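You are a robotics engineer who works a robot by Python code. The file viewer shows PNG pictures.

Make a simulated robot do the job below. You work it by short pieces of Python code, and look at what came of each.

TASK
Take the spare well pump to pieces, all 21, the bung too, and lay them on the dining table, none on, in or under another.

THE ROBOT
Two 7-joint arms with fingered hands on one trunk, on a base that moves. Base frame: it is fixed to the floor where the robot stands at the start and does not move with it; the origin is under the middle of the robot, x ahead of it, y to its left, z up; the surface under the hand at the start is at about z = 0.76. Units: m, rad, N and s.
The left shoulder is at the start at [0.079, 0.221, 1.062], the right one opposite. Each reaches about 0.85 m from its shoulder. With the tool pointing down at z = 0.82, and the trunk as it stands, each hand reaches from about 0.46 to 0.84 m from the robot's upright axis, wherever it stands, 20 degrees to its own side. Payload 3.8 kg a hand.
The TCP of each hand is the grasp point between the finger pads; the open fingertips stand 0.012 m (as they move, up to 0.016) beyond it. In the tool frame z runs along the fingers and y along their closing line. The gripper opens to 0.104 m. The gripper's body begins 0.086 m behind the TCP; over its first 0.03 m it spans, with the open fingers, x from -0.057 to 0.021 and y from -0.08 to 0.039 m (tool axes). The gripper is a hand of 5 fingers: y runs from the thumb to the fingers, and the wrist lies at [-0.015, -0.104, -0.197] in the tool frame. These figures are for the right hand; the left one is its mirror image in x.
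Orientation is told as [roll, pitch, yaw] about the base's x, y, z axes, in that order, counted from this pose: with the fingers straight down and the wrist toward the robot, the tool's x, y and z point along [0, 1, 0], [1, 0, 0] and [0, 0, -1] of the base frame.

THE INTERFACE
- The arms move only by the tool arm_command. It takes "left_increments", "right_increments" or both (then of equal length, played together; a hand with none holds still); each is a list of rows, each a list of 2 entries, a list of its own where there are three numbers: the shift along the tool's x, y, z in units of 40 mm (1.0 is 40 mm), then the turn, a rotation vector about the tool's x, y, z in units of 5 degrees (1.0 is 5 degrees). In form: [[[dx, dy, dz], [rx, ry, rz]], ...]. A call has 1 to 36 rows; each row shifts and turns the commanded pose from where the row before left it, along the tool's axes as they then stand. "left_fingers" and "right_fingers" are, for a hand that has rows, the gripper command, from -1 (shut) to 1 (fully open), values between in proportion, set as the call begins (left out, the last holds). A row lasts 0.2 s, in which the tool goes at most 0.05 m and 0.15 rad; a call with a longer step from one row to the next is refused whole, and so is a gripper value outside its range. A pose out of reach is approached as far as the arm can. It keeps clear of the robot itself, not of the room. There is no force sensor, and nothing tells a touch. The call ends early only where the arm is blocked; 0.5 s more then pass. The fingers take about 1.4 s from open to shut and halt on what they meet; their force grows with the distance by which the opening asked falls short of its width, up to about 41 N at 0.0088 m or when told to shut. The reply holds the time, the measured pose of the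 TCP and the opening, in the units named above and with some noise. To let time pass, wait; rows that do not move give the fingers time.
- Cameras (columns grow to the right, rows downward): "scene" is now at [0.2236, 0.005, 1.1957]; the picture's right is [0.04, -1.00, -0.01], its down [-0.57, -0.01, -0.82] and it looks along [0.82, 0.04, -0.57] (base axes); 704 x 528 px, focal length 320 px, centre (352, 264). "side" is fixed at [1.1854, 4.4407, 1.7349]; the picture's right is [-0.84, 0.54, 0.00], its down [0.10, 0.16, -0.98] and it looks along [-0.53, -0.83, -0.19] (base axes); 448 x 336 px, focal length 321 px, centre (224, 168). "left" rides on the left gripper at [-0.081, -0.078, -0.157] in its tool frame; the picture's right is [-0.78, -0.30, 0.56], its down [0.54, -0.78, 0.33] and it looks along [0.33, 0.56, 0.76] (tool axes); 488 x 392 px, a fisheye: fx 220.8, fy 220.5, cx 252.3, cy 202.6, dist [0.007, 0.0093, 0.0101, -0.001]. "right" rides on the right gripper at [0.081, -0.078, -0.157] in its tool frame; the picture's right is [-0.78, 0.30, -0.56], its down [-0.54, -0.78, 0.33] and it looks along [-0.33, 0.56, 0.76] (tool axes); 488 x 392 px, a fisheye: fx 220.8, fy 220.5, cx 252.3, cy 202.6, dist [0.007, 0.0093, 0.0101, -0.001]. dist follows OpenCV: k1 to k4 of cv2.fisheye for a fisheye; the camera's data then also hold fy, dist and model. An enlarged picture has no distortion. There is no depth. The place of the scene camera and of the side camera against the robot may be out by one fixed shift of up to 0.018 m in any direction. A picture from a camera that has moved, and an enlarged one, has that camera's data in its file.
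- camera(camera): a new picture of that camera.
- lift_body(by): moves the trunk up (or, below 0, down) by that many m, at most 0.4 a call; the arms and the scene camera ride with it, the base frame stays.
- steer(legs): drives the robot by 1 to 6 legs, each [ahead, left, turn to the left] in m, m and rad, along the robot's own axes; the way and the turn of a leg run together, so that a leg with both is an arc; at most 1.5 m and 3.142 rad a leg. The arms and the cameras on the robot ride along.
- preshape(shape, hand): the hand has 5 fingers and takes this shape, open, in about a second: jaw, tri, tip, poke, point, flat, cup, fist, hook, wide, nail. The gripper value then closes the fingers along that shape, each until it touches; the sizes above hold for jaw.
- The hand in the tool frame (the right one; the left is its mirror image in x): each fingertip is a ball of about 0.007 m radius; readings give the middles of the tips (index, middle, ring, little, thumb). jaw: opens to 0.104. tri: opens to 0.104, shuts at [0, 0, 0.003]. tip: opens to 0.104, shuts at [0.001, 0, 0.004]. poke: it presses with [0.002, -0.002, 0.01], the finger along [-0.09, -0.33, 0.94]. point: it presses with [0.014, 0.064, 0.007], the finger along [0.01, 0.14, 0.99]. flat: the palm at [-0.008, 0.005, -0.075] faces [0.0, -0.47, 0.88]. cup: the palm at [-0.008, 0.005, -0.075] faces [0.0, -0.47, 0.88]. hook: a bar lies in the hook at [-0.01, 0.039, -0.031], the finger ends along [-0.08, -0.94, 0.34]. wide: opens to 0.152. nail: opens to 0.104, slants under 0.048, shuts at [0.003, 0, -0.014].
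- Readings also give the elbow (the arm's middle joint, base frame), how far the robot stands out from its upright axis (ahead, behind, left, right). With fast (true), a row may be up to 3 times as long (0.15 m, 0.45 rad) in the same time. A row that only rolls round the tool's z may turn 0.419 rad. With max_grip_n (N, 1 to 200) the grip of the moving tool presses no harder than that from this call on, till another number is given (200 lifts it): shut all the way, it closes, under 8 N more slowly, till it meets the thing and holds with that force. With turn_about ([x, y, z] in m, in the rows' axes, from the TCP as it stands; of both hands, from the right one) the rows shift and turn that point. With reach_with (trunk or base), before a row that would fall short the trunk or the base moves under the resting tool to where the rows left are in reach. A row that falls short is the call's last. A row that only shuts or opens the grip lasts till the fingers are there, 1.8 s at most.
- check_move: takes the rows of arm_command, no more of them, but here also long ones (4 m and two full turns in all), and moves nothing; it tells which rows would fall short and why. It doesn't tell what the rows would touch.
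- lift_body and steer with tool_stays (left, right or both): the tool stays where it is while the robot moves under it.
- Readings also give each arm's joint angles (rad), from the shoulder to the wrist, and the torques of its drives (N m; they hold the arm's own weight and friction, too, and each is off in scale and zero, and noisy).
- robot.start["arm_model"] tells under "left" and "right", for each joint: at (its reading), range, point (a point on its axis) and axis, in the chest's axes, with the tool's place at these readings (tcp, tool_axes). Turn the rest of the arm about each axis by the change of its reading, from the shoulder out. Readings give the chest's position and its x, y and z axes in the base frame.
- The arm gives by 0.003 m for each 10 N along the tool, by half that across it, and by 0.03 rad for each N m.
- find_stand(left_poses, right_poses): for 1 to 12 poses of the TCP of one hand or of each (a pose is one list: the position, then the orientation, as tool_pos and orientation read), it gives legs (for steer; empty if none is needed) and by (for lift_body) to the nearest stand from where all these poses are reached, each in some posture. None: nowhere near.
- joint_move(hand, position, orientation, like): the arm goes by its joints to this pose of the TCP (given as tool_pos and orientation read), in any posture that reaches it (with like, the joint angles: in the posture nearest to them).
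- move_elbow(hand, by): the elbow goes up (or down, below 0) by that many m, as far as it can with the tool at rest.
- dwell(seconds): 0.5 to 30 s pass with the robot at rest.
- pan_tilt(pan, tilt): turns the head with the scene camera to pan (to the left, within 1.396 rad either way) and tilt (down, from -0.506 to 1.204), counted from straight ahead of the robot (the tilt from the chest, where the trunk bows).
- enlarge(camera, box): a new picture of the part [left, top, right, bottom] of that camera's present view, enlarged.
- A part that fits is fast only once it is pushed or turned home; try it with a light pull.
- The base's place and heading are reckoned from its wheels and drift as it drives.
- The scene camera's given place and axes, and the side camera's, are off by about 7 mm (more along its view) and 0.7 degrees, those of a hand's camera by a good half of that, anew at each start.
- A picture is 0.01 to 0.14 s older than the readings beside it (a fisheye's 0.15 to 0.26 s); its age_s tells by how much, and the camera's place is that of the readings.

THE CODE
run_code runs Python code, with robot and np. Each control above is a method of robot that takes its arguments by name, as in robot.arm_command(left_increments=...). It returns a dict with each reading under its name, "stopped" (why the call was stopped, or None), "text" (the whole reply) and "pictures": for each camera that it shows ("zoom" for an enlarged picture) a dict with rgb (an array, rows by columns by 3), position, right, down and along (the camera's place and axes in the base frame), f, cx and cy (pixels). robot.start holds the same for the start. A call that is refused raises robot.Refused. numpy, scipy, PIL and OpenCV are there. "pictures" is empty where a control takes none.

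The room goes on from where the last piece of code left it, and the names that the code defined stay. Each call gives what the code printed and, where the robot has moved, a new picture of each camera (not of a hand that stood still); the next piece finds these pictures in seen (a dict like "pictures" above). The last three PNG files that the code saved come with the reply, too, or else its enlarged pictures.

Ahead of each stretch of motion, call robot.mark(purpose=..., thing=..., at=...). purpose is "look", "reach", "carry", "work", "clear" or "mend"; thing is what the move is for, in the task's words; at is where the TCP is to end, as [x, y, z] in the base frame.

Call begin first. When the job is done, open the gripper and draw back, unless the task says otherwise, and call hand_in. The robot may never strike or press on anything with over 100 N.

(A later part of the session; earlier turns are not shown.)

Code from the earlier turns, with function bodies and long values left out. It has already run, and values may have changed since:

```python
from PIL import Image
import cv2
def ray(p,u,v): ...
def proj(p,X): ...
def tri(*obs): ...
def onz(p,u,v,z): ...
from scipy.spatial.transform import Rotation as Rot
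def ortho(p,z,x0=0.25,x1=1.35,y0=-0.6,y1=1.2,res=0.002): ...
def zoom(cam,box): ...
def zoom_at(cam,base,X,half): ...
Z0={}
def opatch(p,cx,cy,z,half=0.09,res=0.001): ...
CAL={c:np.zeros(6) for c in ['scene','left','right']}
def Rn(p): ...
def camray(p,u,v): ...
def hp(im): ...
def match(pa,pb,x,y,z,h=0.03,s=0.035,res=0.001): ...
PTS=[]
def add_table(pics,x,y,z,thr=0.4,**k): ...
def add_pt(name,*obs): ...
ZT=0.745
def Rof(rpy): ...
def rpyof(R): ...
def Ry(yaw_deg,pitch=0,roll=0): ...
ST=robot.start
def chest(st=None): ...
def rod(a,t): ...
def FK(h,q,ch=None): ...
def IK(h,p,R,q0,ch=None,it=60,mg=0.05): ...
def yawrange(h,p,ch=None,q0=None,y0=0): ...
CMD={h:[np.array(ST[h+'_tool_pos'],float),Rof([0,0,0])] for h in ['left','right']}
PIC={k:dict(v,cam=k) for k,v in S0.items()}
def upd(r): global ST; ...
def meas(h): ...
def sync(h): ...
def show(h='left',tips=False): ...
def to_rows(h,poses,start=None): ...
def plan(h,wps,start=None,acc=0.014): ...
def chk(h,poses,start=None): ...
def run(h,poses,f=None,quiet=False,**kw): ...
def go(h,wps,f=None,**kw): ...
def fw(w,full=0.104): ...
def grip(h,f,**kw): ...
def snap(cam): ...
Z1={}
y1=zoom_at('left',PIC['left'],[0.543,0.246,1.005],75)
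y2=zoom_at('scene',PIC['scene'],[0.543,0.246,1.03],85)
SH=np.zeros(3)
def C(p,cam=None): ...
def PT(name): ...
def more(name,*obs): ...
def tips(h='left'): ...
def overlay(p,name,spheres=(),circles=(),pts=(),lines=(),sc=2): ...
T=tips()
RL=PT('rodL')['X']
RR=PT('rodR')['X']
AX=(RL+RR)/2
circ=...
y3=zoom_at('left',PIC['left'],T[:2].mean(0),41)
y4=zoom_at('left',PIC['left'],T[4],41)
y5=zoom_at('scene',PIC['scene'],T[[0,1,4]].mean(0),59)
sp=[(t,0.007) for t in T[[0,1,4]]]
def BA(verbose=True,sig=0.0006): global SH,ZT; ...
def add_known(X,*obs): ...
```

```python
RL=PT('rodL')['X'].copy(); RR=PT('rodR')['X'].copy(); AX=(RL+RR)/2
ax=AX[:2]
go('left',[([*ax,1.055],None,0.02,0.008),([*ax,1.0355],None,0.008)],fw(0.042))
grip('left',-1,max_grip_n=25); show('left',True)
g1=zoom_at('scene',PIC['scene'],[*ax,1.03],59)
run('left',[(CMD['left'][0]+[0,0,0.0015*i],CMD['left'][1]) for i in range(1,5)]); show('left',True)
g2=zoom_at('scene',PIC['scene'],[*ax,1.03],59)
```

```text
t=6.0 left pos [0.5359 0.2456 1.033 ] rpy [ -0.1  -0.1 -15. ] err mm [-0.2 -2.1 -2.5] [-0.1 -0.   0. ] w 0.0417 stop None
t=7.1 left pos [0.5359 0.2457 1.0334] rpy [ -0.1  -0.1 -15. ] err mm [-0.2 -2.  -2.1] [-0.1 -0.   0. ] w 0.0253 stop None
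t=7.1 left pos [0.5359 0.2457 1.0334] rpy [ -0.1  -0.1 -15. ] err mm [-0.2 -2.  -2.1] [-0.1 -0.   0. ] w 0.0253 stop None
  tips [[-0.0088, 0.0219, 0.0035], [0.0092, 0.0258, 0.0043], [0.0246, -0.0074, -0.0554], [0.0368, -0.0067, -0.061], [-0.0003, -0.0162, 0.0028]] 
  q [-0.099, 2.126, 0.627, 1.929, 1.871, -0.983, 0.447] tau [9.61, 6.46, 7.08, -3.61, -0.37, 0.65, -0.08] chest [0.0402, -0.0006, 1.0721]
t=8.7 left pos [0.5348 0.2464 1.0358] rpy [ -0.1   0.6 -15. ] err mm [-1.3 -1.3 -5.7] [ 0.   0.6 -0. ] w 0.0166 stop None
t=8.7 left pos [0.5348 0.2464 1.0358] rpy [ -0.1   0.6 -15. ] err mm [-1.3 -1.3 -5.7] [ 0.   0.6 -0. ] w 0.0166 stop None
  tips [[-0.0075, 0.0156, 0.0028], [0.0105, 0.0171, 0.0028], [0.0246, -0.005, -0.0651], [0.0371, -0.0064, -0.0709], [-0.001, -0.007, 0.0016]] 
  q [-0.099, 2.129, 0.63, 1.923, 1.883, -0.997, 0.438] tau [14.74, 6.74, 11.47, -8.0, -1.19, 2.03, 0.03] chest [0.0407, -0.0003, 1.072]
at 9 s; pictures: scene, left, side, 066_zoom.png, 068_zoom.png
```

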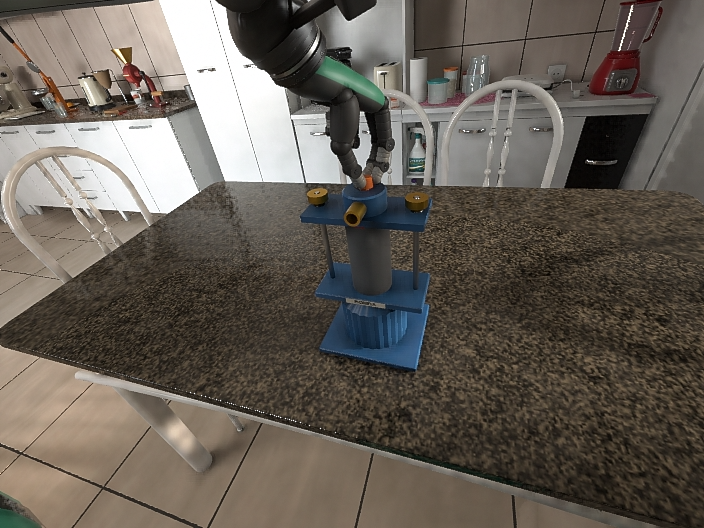

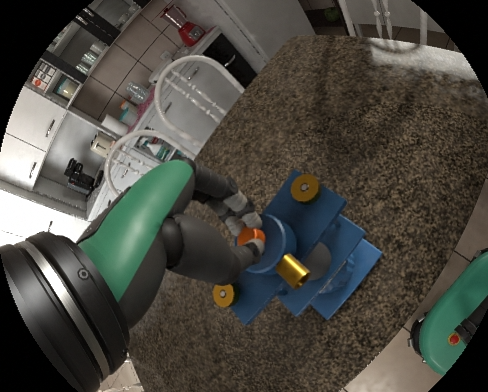

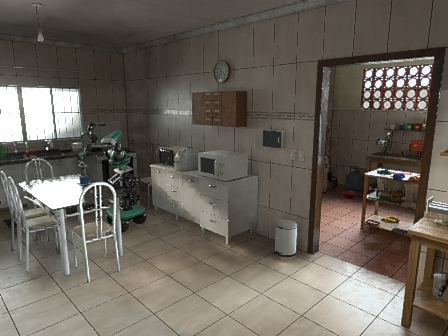

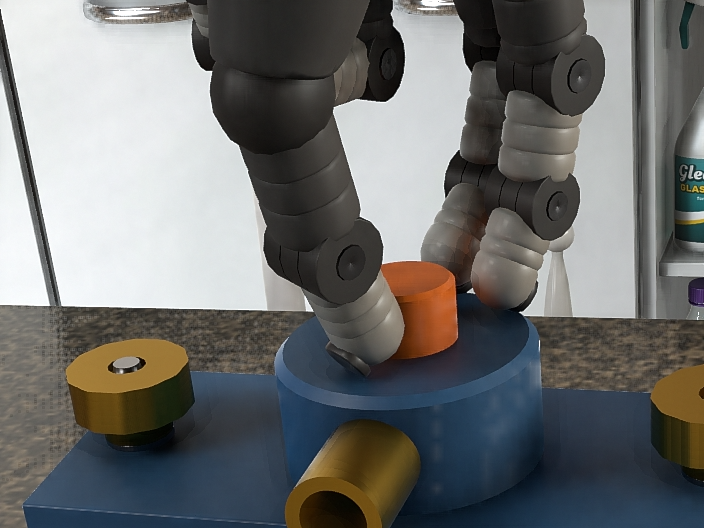

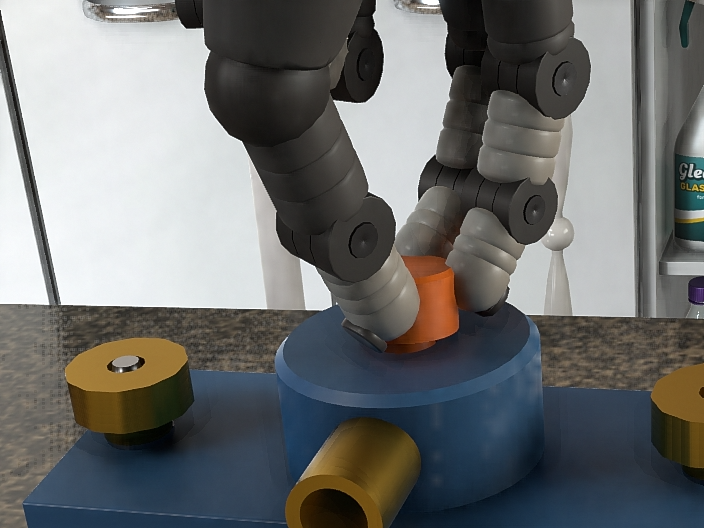

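```python
robot.mark(purpose='work',thing='bung',at=[*ax,1.065])
g0=zoom_at('left',PIC['left'],[*ax,1.03],45)
run('left',[(CMD['left'][0]+[0,0,d],CMD['left'][1]) for d in np.cumsum([0.002]*5+[0.003]*5)]); show('left',True)
g2=zoom_at('scene',PIC['scene'],[*ax,1.03],59)
```

```text
t=11.3 left pos [0.5355 0.2463 1.0663] rpy [ -0.2  -0.1 -14.8] err mm [-0.6 -1.4 -0.2] [-0.2 -0.   0.2] w 0.015 stop None
t=11.3 left pos [0.5355 0.2463 1.0663] rpy [ -0.2  -0.1 -14.8] err mm [-0.6 -1.4 -0.2] [-0.2 -0.   0.2] w 0.015 stop None
  tips [[-0.008, 0.014, 0.0028], [0.0099, 0.0193, 0.003], [0.0246, -0.005, -0.0651], [0.0371, -0.0064, -0.0709], [-0.0007, -0.0062, 0.0018]] 
  q [-0.082, 2.154, 0.668, 1.868, 1.936, -1.04, 0.408] tau [10.51, 6.47, 8.1, -4.63, -0.21, 0.71, -0.04] chest [0.0405, -0.0005, 1.0721]
at 11 s; pictures: scene, left, side, 070_zoom.png, 072_zoom.png
```

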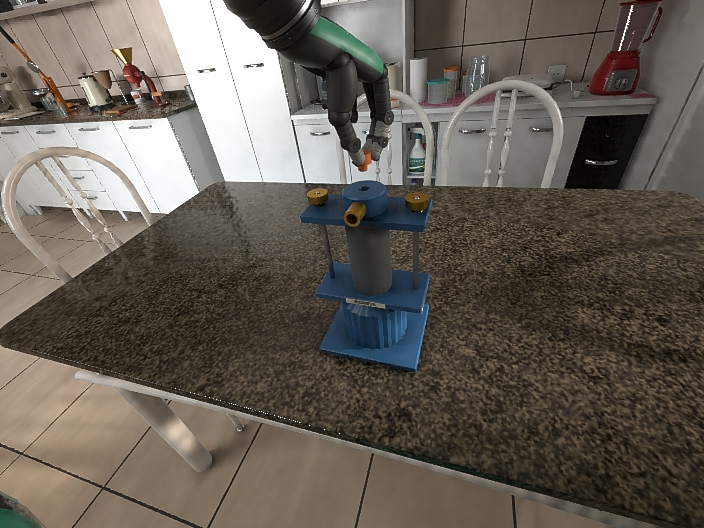

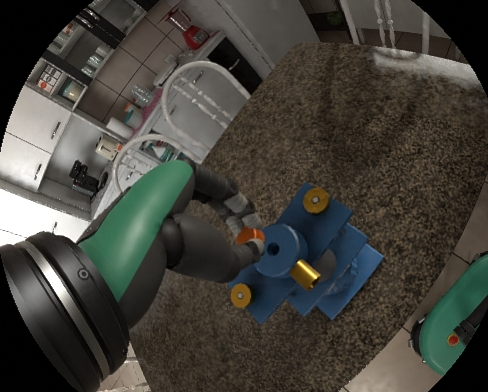

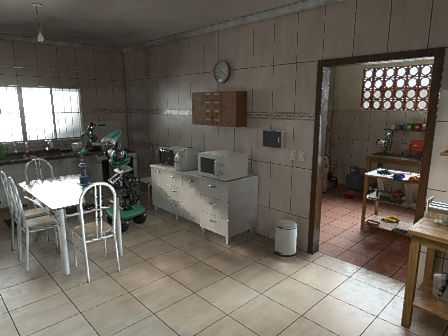

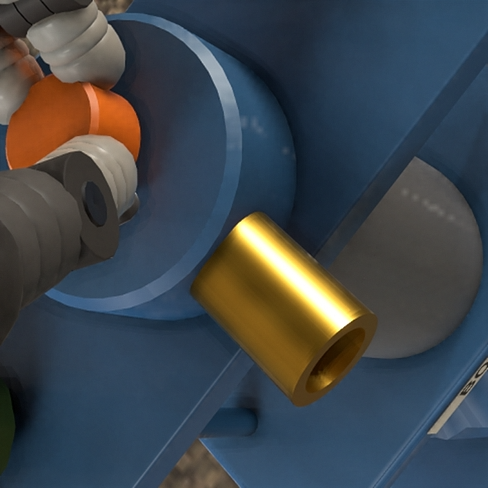

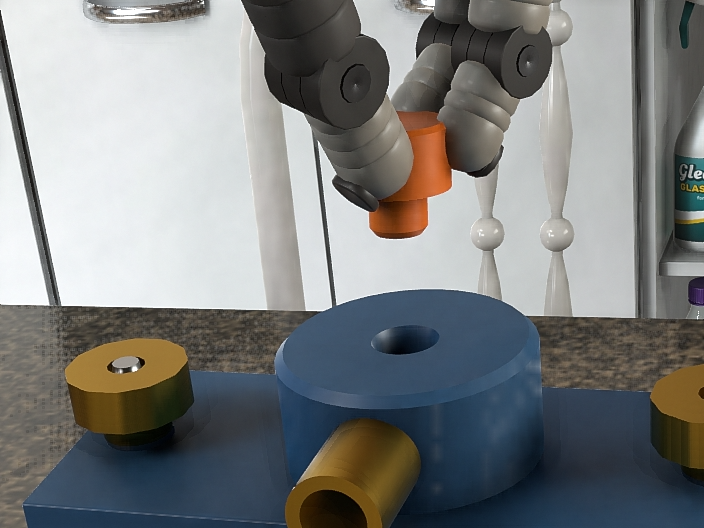

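```python
def onaxis(p,u,v,xy):
    o,d=ray(C(p),u,v); s=((np.array(xy)-o[:2])@d[:2])/(d[:2]@d[:2]); X=o+s*d; return X.round(4)
print('bung bottom',onaxis(g2,399,229,ax),'top',onaxis(g2,408,119,ax),'hole',onaxis(g2,405,340,ax), meas('left')[0])
sc=C(PIC['scene'])
for uv in [(5,347),(150,388),(300,428),(500,478),(690,527),(218,182),(100,262),(600,188)]: print(uv,onz(sc,*uv,0.76))
q0=np.array(ST['left_joint angles'])
ys=np.arange(0.85,-0.21,-0.05)
print('     ',' '.join(f'{y:5.2f}' for y in ys))
for x in np.arange(0.85,0.29,-0.05):
    row=[]
    for y in ys:
        b=np.degrees(np.arctan2(y-0.221,x-0.079))
        yaw=b-10; q=q0
        for s in np.linspace(0.2,1,5): q,e=IK('left',np.array([0.536,0.248,1.06])*(1-s)+s*np.array([x,y,0.775]),Ry(-15*(1-s)+s*yaw),q)
        row.append(f'{q[3]:5.2f}' if e<1e-3 else '    .')
    print(f'{x:5.2f}',' '.join(row))
```

```text
bung bottom [0.5366 0.2467 1.0457] top [0.5384 0.2435 1.0675] hole [0.5362 0.2475 1.0217] [0.5355 0.2463 1.0663]
(5, 347) [0.2162 0.8987 0.76  ]
(150, 388) [0.2848 0.5321 0.76  ]
(300, 428) [0.3365 0.2716 0.76  ]
(500, 478) [0.3887 0.027  0.76  ]
(690, 527) [ 0.4232 -0.1414  0.76  ]
(218, 182) [0.962  1.1014 0.76  ]
(100, 262) [0.4647 1.0133 0.76  ]
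(600, 188) [ 1.211  -0.1033  0.76  ]
       0.85  0.80  0.75  0.70  0.65  0.60  0.55  0.50  0.45  0.40  0.35  0.30  0.25  0.20  0.15  0.10  0.05 -0.00 -0.05 -0.10 -0.15 -0.20
 0.85     .     .     .     .     .     .     .     .     .     .     .     .     .     .     .     .     .     .     .     .     .     .
 0.80     .     .     .     .     .     .     .     .     .     .     .     .     .     .     .     .     .     .     .     .     .     .
 0.75     .     .     .     .     .     .     .     .     .     .     .     .     .     .     .     .     .     .     .     .     .     .
 0.70     .     .     .     .     .     .     .  0.86  1.02  1.14  1.22  1.27  1.30     .     .     .     .     .     .     .     .     .
 0.65     .     .     .     .     .  0.81  1.04  1.21  1.34  1.43  1.50  1.55  1.57  1.57  1.55     .     .     .     .     .     .     .
 0.60     .     .     .     .  0.91  1.15  1.33  1.47  1.58  1.67  1.73  1.78  1.80  1.80  1.78  1.74     .     .     .     .     .     .
 0.55     .     .     .  0.94  1.20  1.40  1.55  1.69  1.79  1.88  1.94  1.99  2.01  2.01  1.99  1.95  1.89     .     .     .     .     .
 0.50     .  0.19  0.90  1.19  1.41  1.59  1.74  1.87  1.98  2.06  2.13  2.18  2.20  2.20  2.18  2.14  2.08     .     .     .     .     .
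 0.45     .  0.79  1.14  1.39  1.59  1.76  1.91  2.04  2.15  2.23  2.30  2.35  2.38  2.38  2.36  2.31  2.25  2.16     .     .     .     .
 0.40  0.53  1.02  1.31  1.54  1.74  1.91  2.06  2.19  2.30  2.39  2.46     .     .     .     .     .  2.41  2.32     .     .     .     .
 0.35  0.81  1.18  1.45  1.67  1.86  2.03  2.18  2.32  2.43     .     .     .     .     .     .     .     .  2.45     .     .     .     .
 0.30  0.98  1.31  1.56  1.77  1.96  2.14  2.29  2.43     .     .     .     .     .     .     .     .     .     .     .     .     .     .
at 11 s; pictures: none, as the robot has not moved
```

```python
TH=np.radians(10.5); eu=np.array([np.cos(TH),np.sin(TH)]); ev=np.array([-np.sin(TH),np.cos(TH)])
def uv(u,v): return ax+u*eu+v*ev
def reach(h,poses,start=None):
    t=chk(h,poses,start); return t.startswith('every row')
vs=np.arange(0.58,0.13,-0.06)
for yaw in (-30,0,25):
    print('yaw',yaw,' '.join(f'{v:4.2f}' for v in vs))
    for u in np.arange(0.26,-0.16,-0.06):
        print(f'{u:6.2f}',' '.join('  ok' if reach('left',[([*uv(u,v),0.9],Ry(yaw)),([*uv(u,v),0.772],Ry(yaw))]) else '   .' for v in vs))
```

```text
yaw -30 0.58 0.52 0.46 0.40 0.34 0.28 0.22 0.16
  0.26    .    .    .    .    .    .    .    .
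  0.20    .    .    .    .    .    .    .    .
  0.14    .    .    .    .    .    .   ok   ok
  0.08    .    .    .    .   ok   ok   ok   ok
  0.02    .    .    .   ok   ok   ok   ok   ok
 -0.04    .    .   ok   ok   ok   ok   ok   ok
 -0.10    .   ok   ok   ok   ok   ok   ok   ok
 -0.16    .   ok   ok   ok   ok   ok   ok   ok
yaw 0 0.58 0.52 0.46 0.40 0.34 0.28 0.22 0.16
  0.26    .    .    .    .    .    .    .    .
  0.20    .    .    .    .    .    .   ok   ok
  0.14    .    .    .    .   ok   ok   ok   ok
  0.08    .    .    .   ok   ok   ok   ok   ok
  0.02    .    .   ok   ok   ok   ok   ok   ok
 -0.04    .   ok   ok   ok   ok   ok   ok   ok
 -0.10   ok   ok   ok   ok   ok   ok   ok   ok
 -0.16   ok   ok   ok   ok   ok   ok   ok    .
yaw 25 0.58 0.52 0.46 0.40 0.34 0.28 0.22 0.16
  0.26    .    .    .    .    .    .    .    .
  0.20    .    .    .    .    .   ok   ok   ok
  0.14    .    .    .   ok   ok   ok   ok   ok
  0.08    .    .   ok   ok   ok   ok   ok   ok
  0.02    .   ok   ok   ok   ok   ok   ok   ok
 -0.04   ok   ok   ok   ok   ok   ok   ok   ok
 -0.10   ok   ok   ok   ok   ok   ok   ok   ok
 -0.16   ok   ok   ok   ok   ok   ok    .    .
at 11 s; pictures: scene, side
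```

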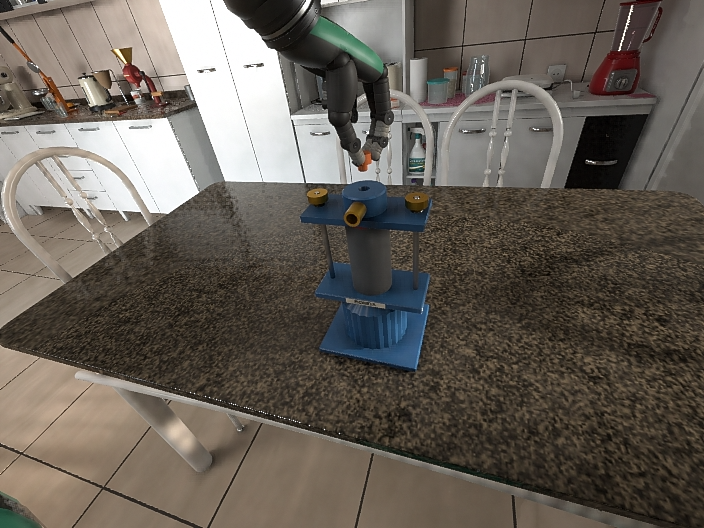

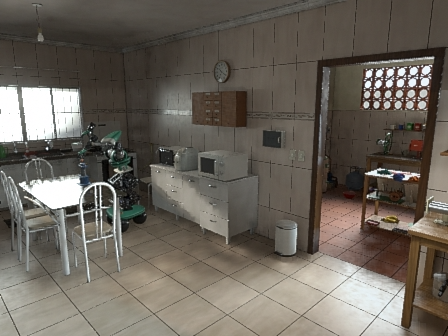

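```python
def err(h='left'): return meas(h)[0]-CMD[h][0]
LAY={'bung':uv(0.06,0.17)}
t=LAY['bung']
robot.mark(purpose='carry',thing='bung',at=[*t,0.781])
P=plan('left',[([*t,1.075],Ry(-30),0.04,0.06),([*t,0.81],None,0.044,0.0),([*t,0.787],None,0.012)]); print(len(P),chk('left',P)[:200])
run('left',P); show('left',True)
snap('scene');snap('left')
g2=zoom_at('scene',PIC['scene'],[*t,0.775],59); g0=zoom_at('left',PIC['left'],[*t,0.775],45)
print(t)
```

```text
14 every row is in reach
left fingertips at the last pose, as now bent (base frame): [[0.572, 0.411, 0.783], [0.585, 0.423, 0.783], [0.572, 0.449, 0.851], [0.577, 0.46, 0.857], [0.557, 0.427, 0.784]]
t=14.6 left pos [0.5641 0.4251 0.7851] rpy [ -0.1  -0.1 -29.9] err mm [-0.  -0.7 -1.9] [-0.2 -0.   0.1] w 0.015 stop None
t=14.6 left pos [0.5641 0.4251 0.7851] rpy [ -0.1  -0.1 -29.9] err mm [-0.  -0.7 -1.9] [-0.2 -0.   0.1] w 0.015 stop None
  tips [[-0.008, 0.014, 0.0028], [0.0083, 0.0186, 0.0035], [0.0246, -0.005, -0.0651], [0.0371, -0.0064, -0.0709], [-0.0007, -0.0062, 0.0018]] 
  q [-0.695, 1.857, 0.564, 1.524, 2.194, -0.627, -0.682] tau [12.02, 6.49, 8.98, -1.64, 0.37, 0.73, -0.1] chest [0.0405, -0.0004, 1.0721]
[0.56411791 0.42582705]
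at 15 s; pictures: scene, left, side, 271_zoom.png, 272_zoom.png
```

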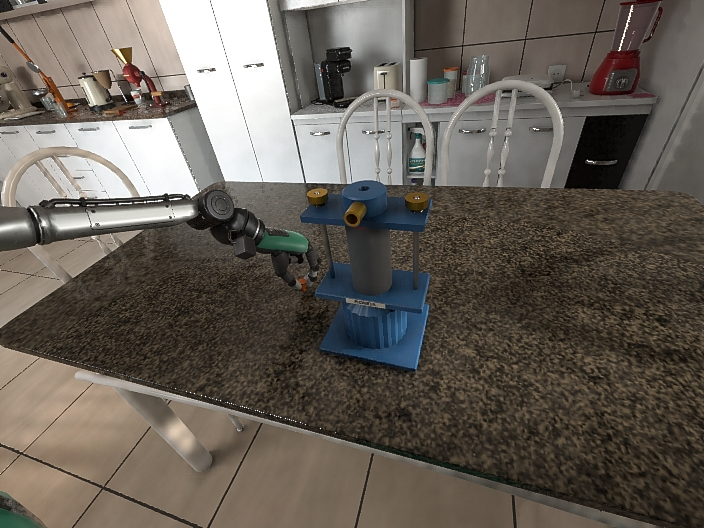

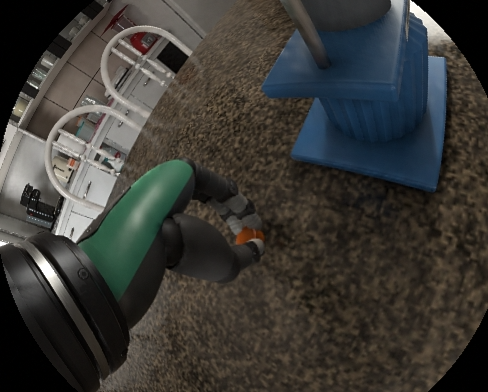

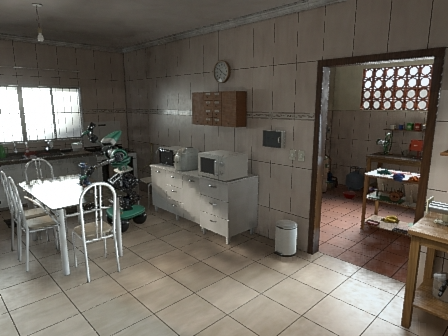

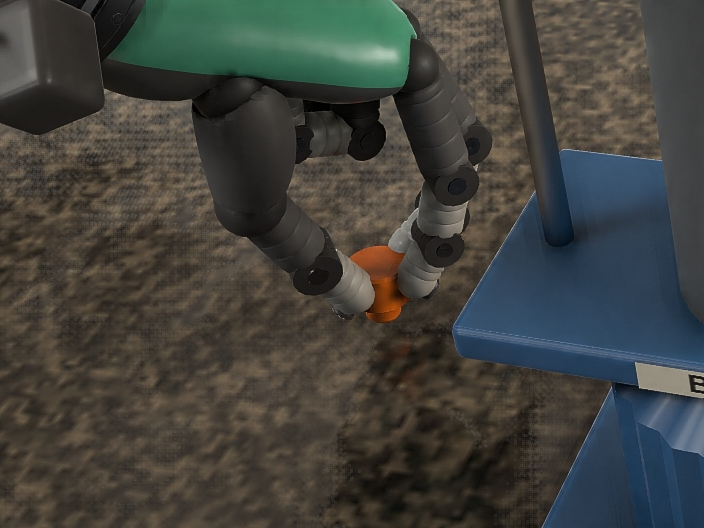

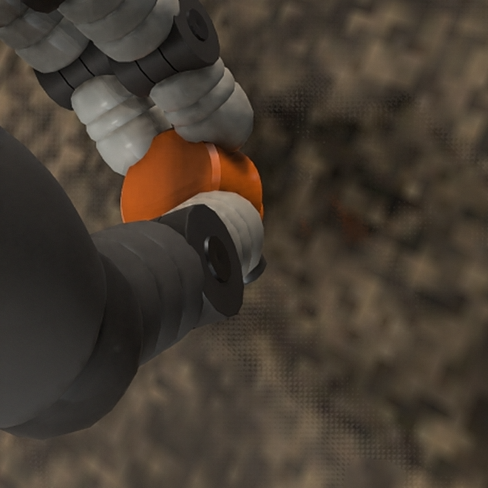

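```python
for s in [(0.46,0.42),(0.52,0.40),(0.62,0.33),(0.42,0.33),(0.45,0.5),(0.72,0.3)]:
    a=zoom_at('left',PIC['left'],[*s,0.76],60); b=zoom_at('scene',PIC['scene'],[*s,0.76],59)
    print(s,add_table([a,b,Z0['left',4],Z0['left',5],Z1['left',4]],*s,ZT,thr=0.7,h=0.02,s=0.015))
BA()
print(onaxis(g2,383,314,meas('left')[0][:2]))
```

```text
(0.46, 0.42) [(np.float64(0.0005), np.float64(0.0013), 0.94), (np.float64(-0.001), np.float64(0.0032), 0.97), (np.float64(-0.0012), np.float64(0.0031), 0.69), (np.float64(0.0018), np.float64(0.0001), 0.96)]
(0.52, 0.4) [(np.float64(0.0), np.float64(0.0013), 0.89), (np.float64(-0.0014), np.float64(0.0033), 0.93), (np.float64(-0.0016), np.float64(0.0031), 0.83), (np.float64(0.0013), np.float64(0.0), 0.88)]
(0.62, 0.33) [(np.float64(0.0067), np.float64(-0.0019), 0.22), None, (np.float64(-0.0021), np.float64(0.0034), 0.47), None]
(0.42, 0.33) [(np.float64(0.0008), np.float64(0.0019), 0.96), (np.float64(-0.0008), np.float64(0.0037), 0.96), None, (np.float64(0.0018), np.float64(0.0009), 0.97)]
(0.45, 0.5) [None, None, None, None]
(0.72, 0.3) [(np.float64(-0.0), np.float64(0.0009), 0.55), None, None, None]
rms 0.47 max 4.6 ZT 0.7613 +- 0.0008 views 6 pts 52 SH [-0.0038  0.0027  0.0025]
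viewdev [('left', [3.4, 1.2, -0.4, 0.2, -0.3, 0.1]), ('scene', [0.0, 0.1, -0.6, 0.0, -0.0, 0.0]), ('right', [0.1, -0.2, 0.1, -0.0, 0.0, -0.1]), ('left', [-3.2, -0.6, -0.4, -0.0, 0.1, -0.2]), ('scene', [0.2, -0.1, 0.5, -0.1, 0.0, 0.0]), ('left', [-0.5, -0.4, 0.7, -0.1, 0.3, 0.1])]
scene [ 0.0136  0.0036 -0.0062 -0.0068 -0.0038  0.0087] [0.0011 0.0017 0.0015 0.0014 0.0044 0.0021]
left [-0.0042  0.0018 -0.0006  0.0025  0.0011  0.0032] [0.0014 0.0013 0.0017 0.0005 0.0005 0.0008]
right [ 0.001  -0.0038  0.0021 -0.0036  0.0007 -0.0091] [0.0017 0.0015 0.0019 0.0008 0.0008 0.0008]
rodL [0.5251 0.3125 1.0143] [0.0006 0.0005 0.0007] [0.5 0.9 1.5 0.8 0.5]
rodR [0.5459 0.1823 1.0144] [0.0006 0.0005 0.0006] [0.4 1.5 1.7 1.5 0.5]
bung [0.5351 0.2472 1.0354] [0.0006 0.0005 0.0006] [1.5 3.4 1.  1.1 0.4]
headFR [0.515  0.1633 0.9959] [0.0006 0.0005 0.0007] [0.6 1.  4.8 1.1 0.1]
headFL [0.4897 0.3207 0.9959] [0.0006 0.0005 0.0007] [1.3 2.3 0.6 0.8]
headBR [0.5816 0.1742 0.9958] [0.0006 0.0005 0.0007] [0.7 0.3 0.2 0.7]
known [-0.4 -0.4 -0.1]
known [-0.4 -0.1  0.1]
known [ 0.3 -0.1 -0. ]
[0.5652 0.4239 0.7685]
at 15 s; pictures: 283_zoom.png, 284_zoom.png, 285_zoom.png
```

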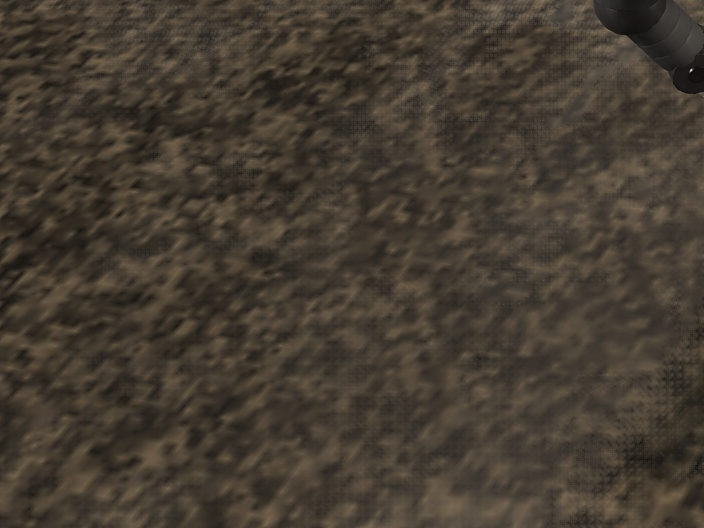

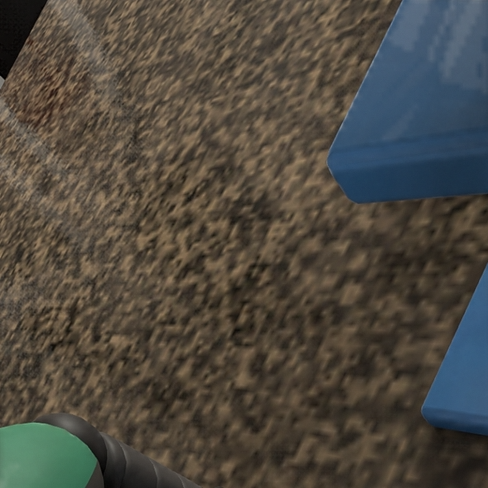

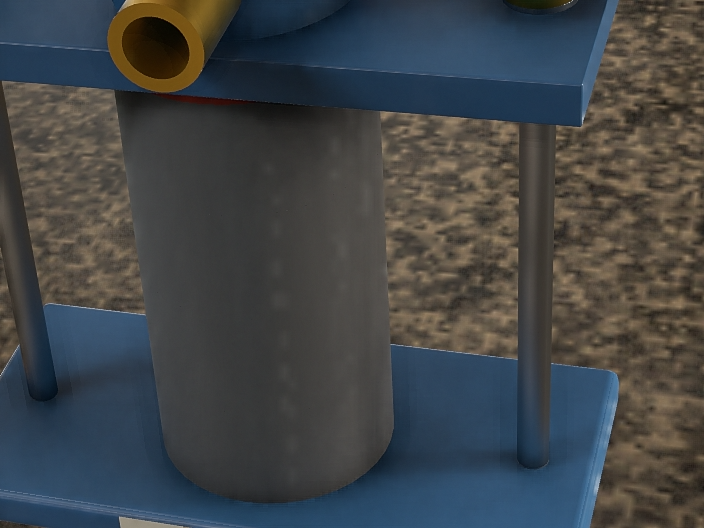

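```python
def down(h,ds,**k): return run(h,[(CMD[h][0]+[0,0,-d],CMD[h][1]) for d in np.cumsum(ds)],**k)
down('left',[0.002,0.0015,0.001,0.0007]); show('left',True)
robot.mark(purpose='clear',thing='bung',at=[*LAY['bung'],0.83])
grip('left',fw(0.040)); show('left',True)
NL=np.array([0.5254,0.3128]); NR=np.array([0.5462,0.1824])
for y0 in (-135,-125,-115):
    P=[([*LAY['bung'],1.0],Ry(-60)),([*NL,1.05],Ry(y0)),([*NL,1.013],Ry(y0))]+[([*NL,1.013],Ry(y)) for y in np.arange(y0+10,100,10)]
    print(y0,chk('left',P)[:500])
snap('scene'); g2=zoom_at('scene',PIC['scene'],[*LAY['bung'],0.775],59)
```

```text
t=15.6 left pos [0.5636 0.425  0.7811] rpy [ -0.1  -0.1 -29.9] err mm [-0.5 -0.8 -0.7] [-0.2 -0.   0.1] w 0.0156 stop None
t=15.6 left pos [0.5636 0.425  0.7811] rpy [ -0.1  -0.1 -29.9] err mm [-0.5 -0.8 -0.7] [-0.2 -0.   0.1] w 0.0156 stop None
  tips [[-0.0077, 0.0131, 0.0026], [0.0087, 0.0178, 0.0019], [0.0246, -0.005, -0.0651], [0.0371, -0.0064, -0.0709], [-0.0007, -0.0062, 0.0018]] 
  q [-0.709, 1.861, 0.567, 1.52, 2.203, -0.614, -0.691] tau [11.67, 6.92, 9.04, -1.91, 0.36, 0.66, -0.03] chest [0.0405, -0.0005, 1.072]
t=17.1 left pos [0.5636 0.4249 0.7811] rpy [ -0.1  -0.1 -29.9] err mm [-0.5 -0.9 -0.7] [-0.2 -0.   0.1] w 0.0403 stop None
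t=17.1 left pos [0.5636 0.4249 0.7811] rpy [ -0.1  -0.1 -29.9] err mm [-0.5 -0.9 -0.7] [-0.2 -0.   0.1] w 0.0403 stop None
  tips [[-0.0088, 0.0273, 0.0034], [0.0095, 0.0272, 0.0048], [0.0245, -0.0064, -0.0557], [0.0365, -0.0081, -0.0637], [0.0001, -0.0269, 0.0028]] 
  q [-0.709, 1.861, 0.567, 1.52, 2.203, -0.614, -0.691] tau [12.34, 6.43, 8.71, -1.49, 0.29, 0.62, 0.01] chest [0.0405, -0.0005, 1.072]
-135 every row is in reach
left fingertips at the last pose, as now bent (base frame): [[0.532, 0.34, 1.008], [0.514, 0.339, 1.008], [0.501, 0.303, 1.068], [0.49, 0.301, 1.075], [0.528, 0.285, 1.009]]
-125 every row is in reach
left fingertips at the last pose, as now bent (base frame): [[0.532, 0.34, 1.008], [0.514, 0.339, 1.008], [0.501, 0.303, 1.068], [0.49, 0.301, 1.075], [0.528, 0.285, 1.009]]
-115 every row is in reach
left fingertips at the last pose, as now bent (base frame): [[0.532, 0.34, 1.008], [0.514, 0.339, 1.008], [0.501, 0.303, 1.068], [0.49, 0.301, 1.075], [0.528, 0.285, 1.009]]
at 17 s; pictures: scene, left, side, 292_zoom.png
```

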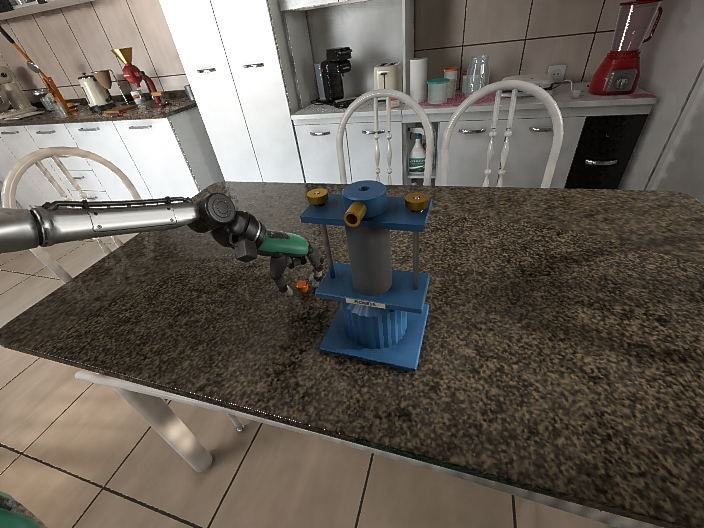

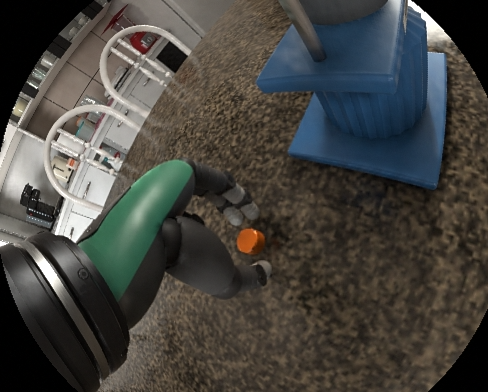

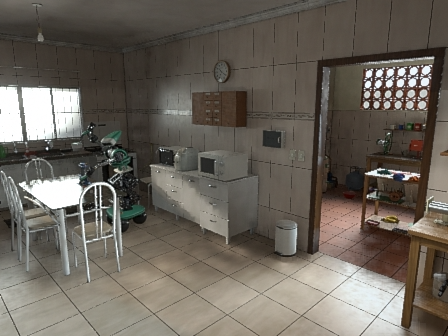

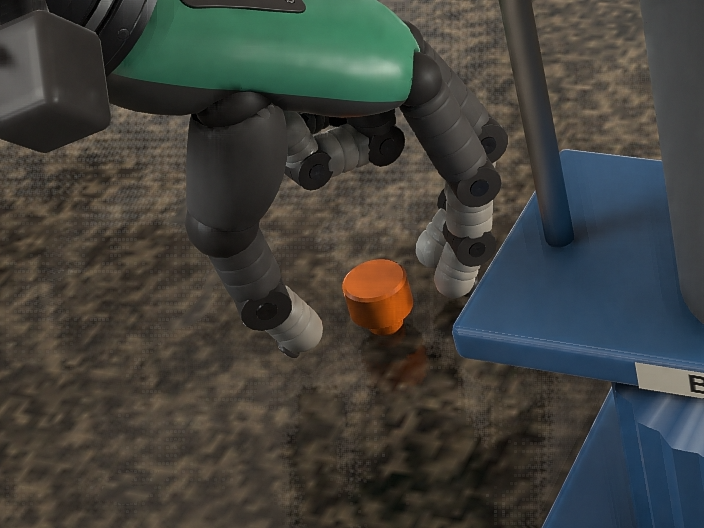

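```python
print('bung top',onaxis(g2,374,280,meas('left')[0][:2]))
robot.mark(purpose='reach',thing='left tie-rod nut',at=[*NL,1.013])
t=LAY['bung']
P=plan('left',[([*t,0.82],None,0.02,0.01),([*t,1.065],Ry(-95),0.044,0.06),([*NL,1.065],Ry(-125),0.03,0.02),([*NL,1.036],Ry(-130),0.012)]); print(len(P),chk('left',P)[:100])
run('left',P,fw(0.038)); show('left',True)
snap('scene');snap('left')
g2=zoom_at('scene',PIC['scene'],[*NL,1.02],59); g0=zoom_at('left',PIC['left'],[*NL,1.013],50)
T=tips(); sp=[(t,0.007) for t in T[[0,1,4]]]; ci=[([*NL,1.0132],0.014),([*NL,1.0143],0.003)]
overlay(g2,'a.png',sp,ci,sc=1);overlay(g0,'b.png',sp,ci,sc=2)
```

```text
bung top [0.5649 0.4236 0.7844]
18 every row is in reach
left fingertips at the last pose, as now bent (base frame): [[0.501, 0.297, 1.
t=21.3 left pos [0.5263 0.3114 1.0349] rpy [   0.     0.2 -130. ] err mm [ 0.9 -1.4 -1.1] [ 0.1 -0.1 -0. ] w 0.0386 stop None
t=21.3 left pos [0.5263 0.3114 1.0349] rpy [   0.     0.2 -130. ] err mm [ 0.9 -1.4 -1.1] [ 0.1 -0.1 -0. ] w 0.0386 stop None
  tips [[-0.0092, 0.0259, 0.0035], [0.0094, 0.0265, 0.0033], [0.0249, -0.0071, -0.0551], [0.0369, -0.0076, -0.0608], [0.0001, -0.0269, 0.0028]] 
  q [-0.73, 2.402, 0.993, 0.979, 2.599, -1.998, -1.965] tau [16.82, 3.79, 6.46, -3.0, 0.68, -0.25, 0.03] chest [0.04, -0.0001, 1.0722]
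at 21 s; pictures: scene, left, side, a.png, b.png
```

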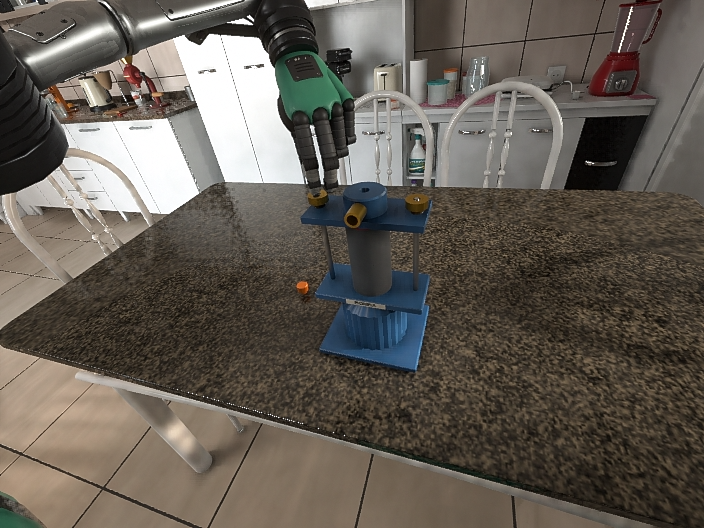

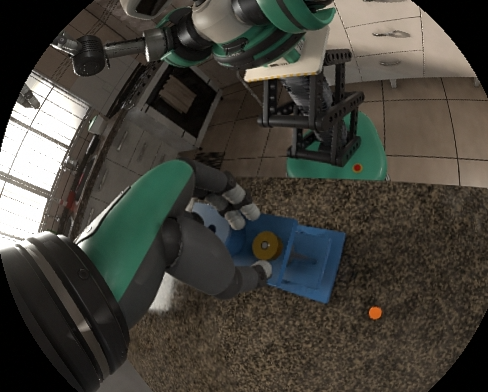

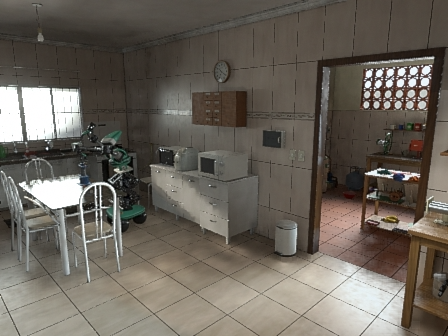

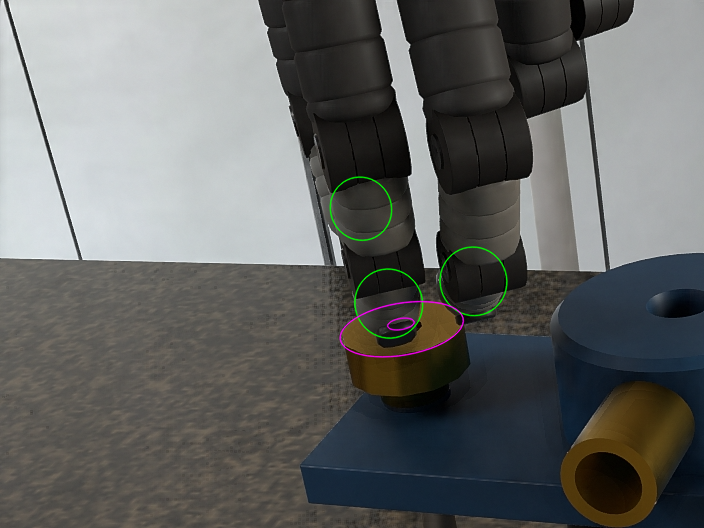

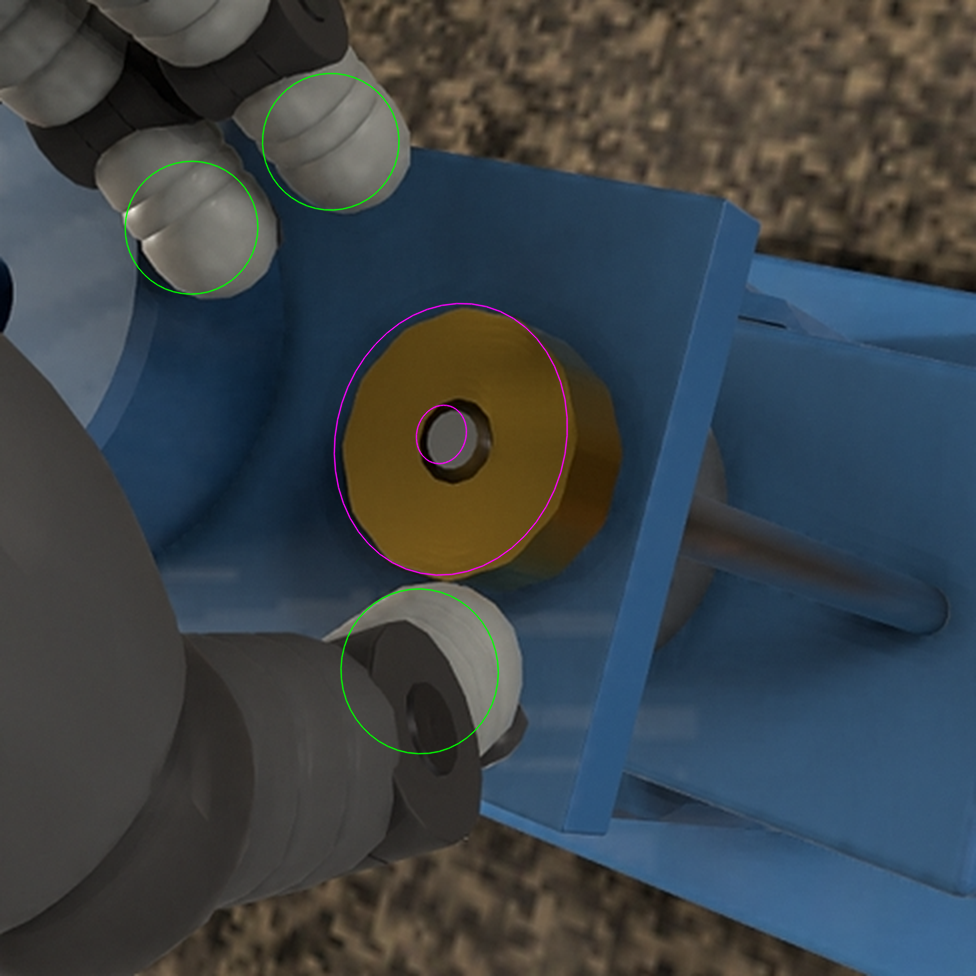

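```python
more('rodL',(g0,448/2,440/2))
for s in [(0.45,0.42),(0.62,0.52),(0.66,0.36)]:
    a=zoom_at('left',PIC['left'],[*s,0.76],45)
    add_table([a,Z0['left',4],Z0['left',5],Z1['left',4],Z1['left',5]],*s,ZT,thr=0.75,h=0.02,s=0.015)
BA(False); print(ZT,PT('rodL')['X'],PT('rodR')['X'],CAL['left'])
NL=PT('rodL')['X'][:2].copy(); NR=PT('rodR')['X'][:2].copy(); ax=(NL+NR)/2
e=err()
go('left',[(np.array([*NL,1.0125])-e*[0.8,0.8,1.2],None,0.008)])
def close(h,n,extra=2):
    r=grip(h,-1,max_grip_n=n,quiet=True)
    if extra: r=run(h,[tuple(CMD[h])]*extra,quiet=True)
    return r
close('left',15,0); show('left',True)
g1=zoom_at('left',PIC['left'],meas('left')[0],50)
robot.mark(purpose='work',thing='left tie-rod nut',at=[*NL,1.013])
p0=CMD['left'][0].copy()
run('left',[(p0,Ry(y)) for y in (-127,-121,-114,-107,-102,-100)]); show('left',True)
g0=zoom_at('left',PIC['left'],meas('left')[0],50); g2=zoom_at('scene',PIC['scene'],[*NL,1.02],59)
```

```text
0.7605837411387963 [0.52556048 0.31283442 1.01423384] [0.5464635  0.18286814 1.01419196] [-0.00174464 -0.00030697 -0.000871    0.00233683  0.00167313  0.00405195]
t=22.3 left pos [0.5251 0.3144 1.0128] rpy [-1.0e-01  2.0e-01 -1.3e+02] err mm [ 0.3  0.4 -1. ] [ 0.2 -0.  -0. ] w 0.0386 stop None
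t=24.4 left pos [0.5254 0.3146 1.0124] rpy [-1.0e-01  2.0e-01 -1.3e+02] err mm [ 0.6  0.6 -1.4] [ 0.2 -0.  -0. ] w 0.0197 stop None
  tips [[-0.0079, 0.0162, 0.0041], [0.0098, 0.0164, 0.0041], [0.0253, -0.0063, -0.0638], [0.037, -0.0057, -0.07], [-0.0002, -0.0186, 0.0022]] 
  q [-0.747, 2.37, 0.983, 1.031, 2.583, -1.951, -1.976] tau [18.1, 4.24, 7.85, -2.47, 1.15, -0.47, 0.1] chest [0.0404, 0.0003, 1.0721]
t=26.0 left pos [0.5238 0.3138 1.0135] rpy [-2.000e-01 -1.000e-01 -1.002e+02] err mm [-1.  -0.2 -0.3] [-0.   0.2 -0.2] w 0.017 stop None
t=26.0 left pos [0.5238 0.3138 1.0135] rpy [-2.000e-01 -1.000e-01 -1.002e+02] err mm [-1.  -0.2 -0.3] [-0.   0.2 -0.2] w 0.017 stop None
  tips [[-0.0081, 0.012, 0.0028], [0.0091, 0.0139, 0.0029], [0.0257, -0.0031, -0.0662], [0.0367, -0.0051, -0.0708], [-0.0013, -0.0149, 0.0023]] 
  q [-0.616, 2.18, 0.927, 1.26, 2.594, -1.637, -1.508] tau [14.34, 5.79, 8.54, -2.43, 1.14, 0.2, -0.05] chest [0.0401, 0.0003, 1.0721]
at 26 s; pictures: scene, left, side, 306_zoom.png, 308_zoom.png, 309_zoom.png
```

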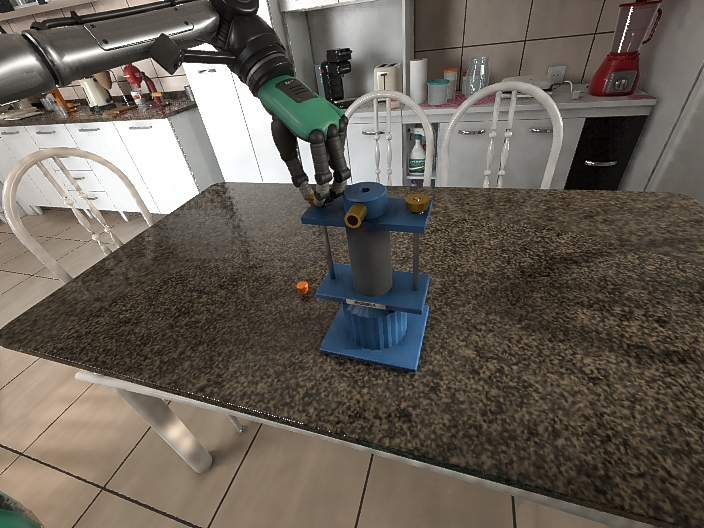

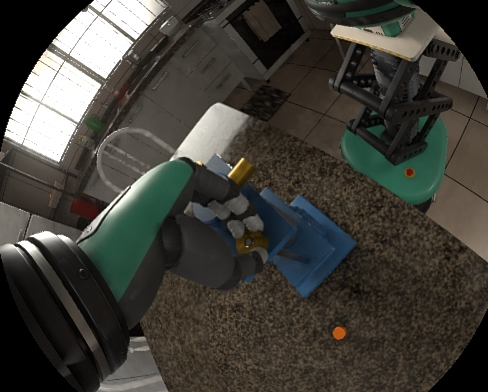

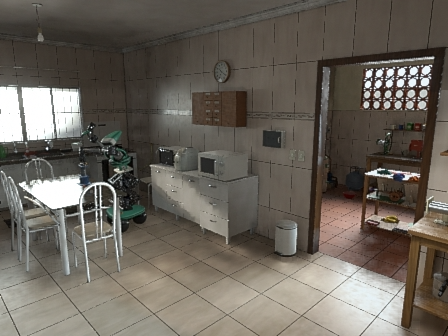

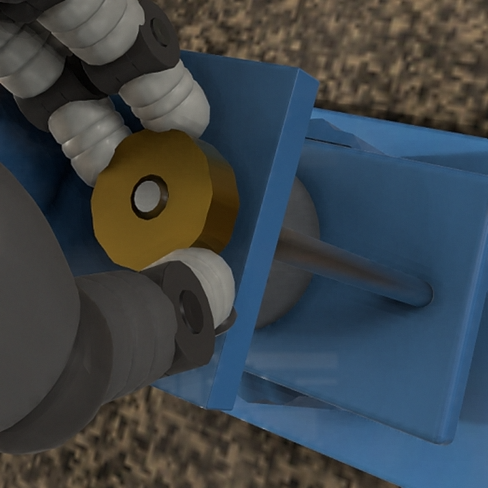

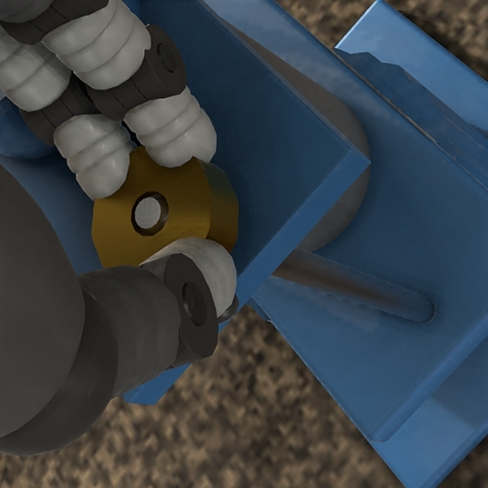

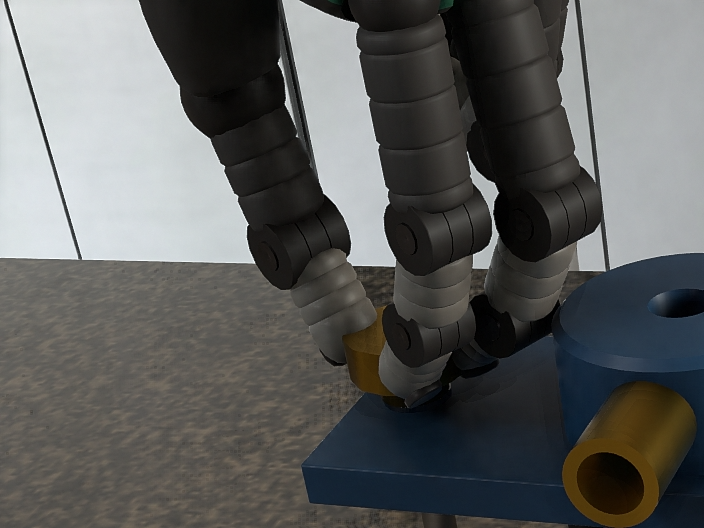

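```python
def top(p,xy,z,half=0.02,res=0.0001): return opatch(C(p),xy[0],xy[1],z,half,res)
Image.fromarray(np.hstack([top(y1,NR,1.0132),top(g1,NL,1.0132),top(g0,NL,1.0132)])).save('a.png')
T=tips(); sp=[(t,0.007) for t in T[[0,1,4]]]; ci=[([*NL,1.0132],0.014),([*NL,1.0032],0.014)]
overlay(g2,'b.png',sp,ci,sc=2)
```

```text
at 26 s; pictures: a.png, b.png
```

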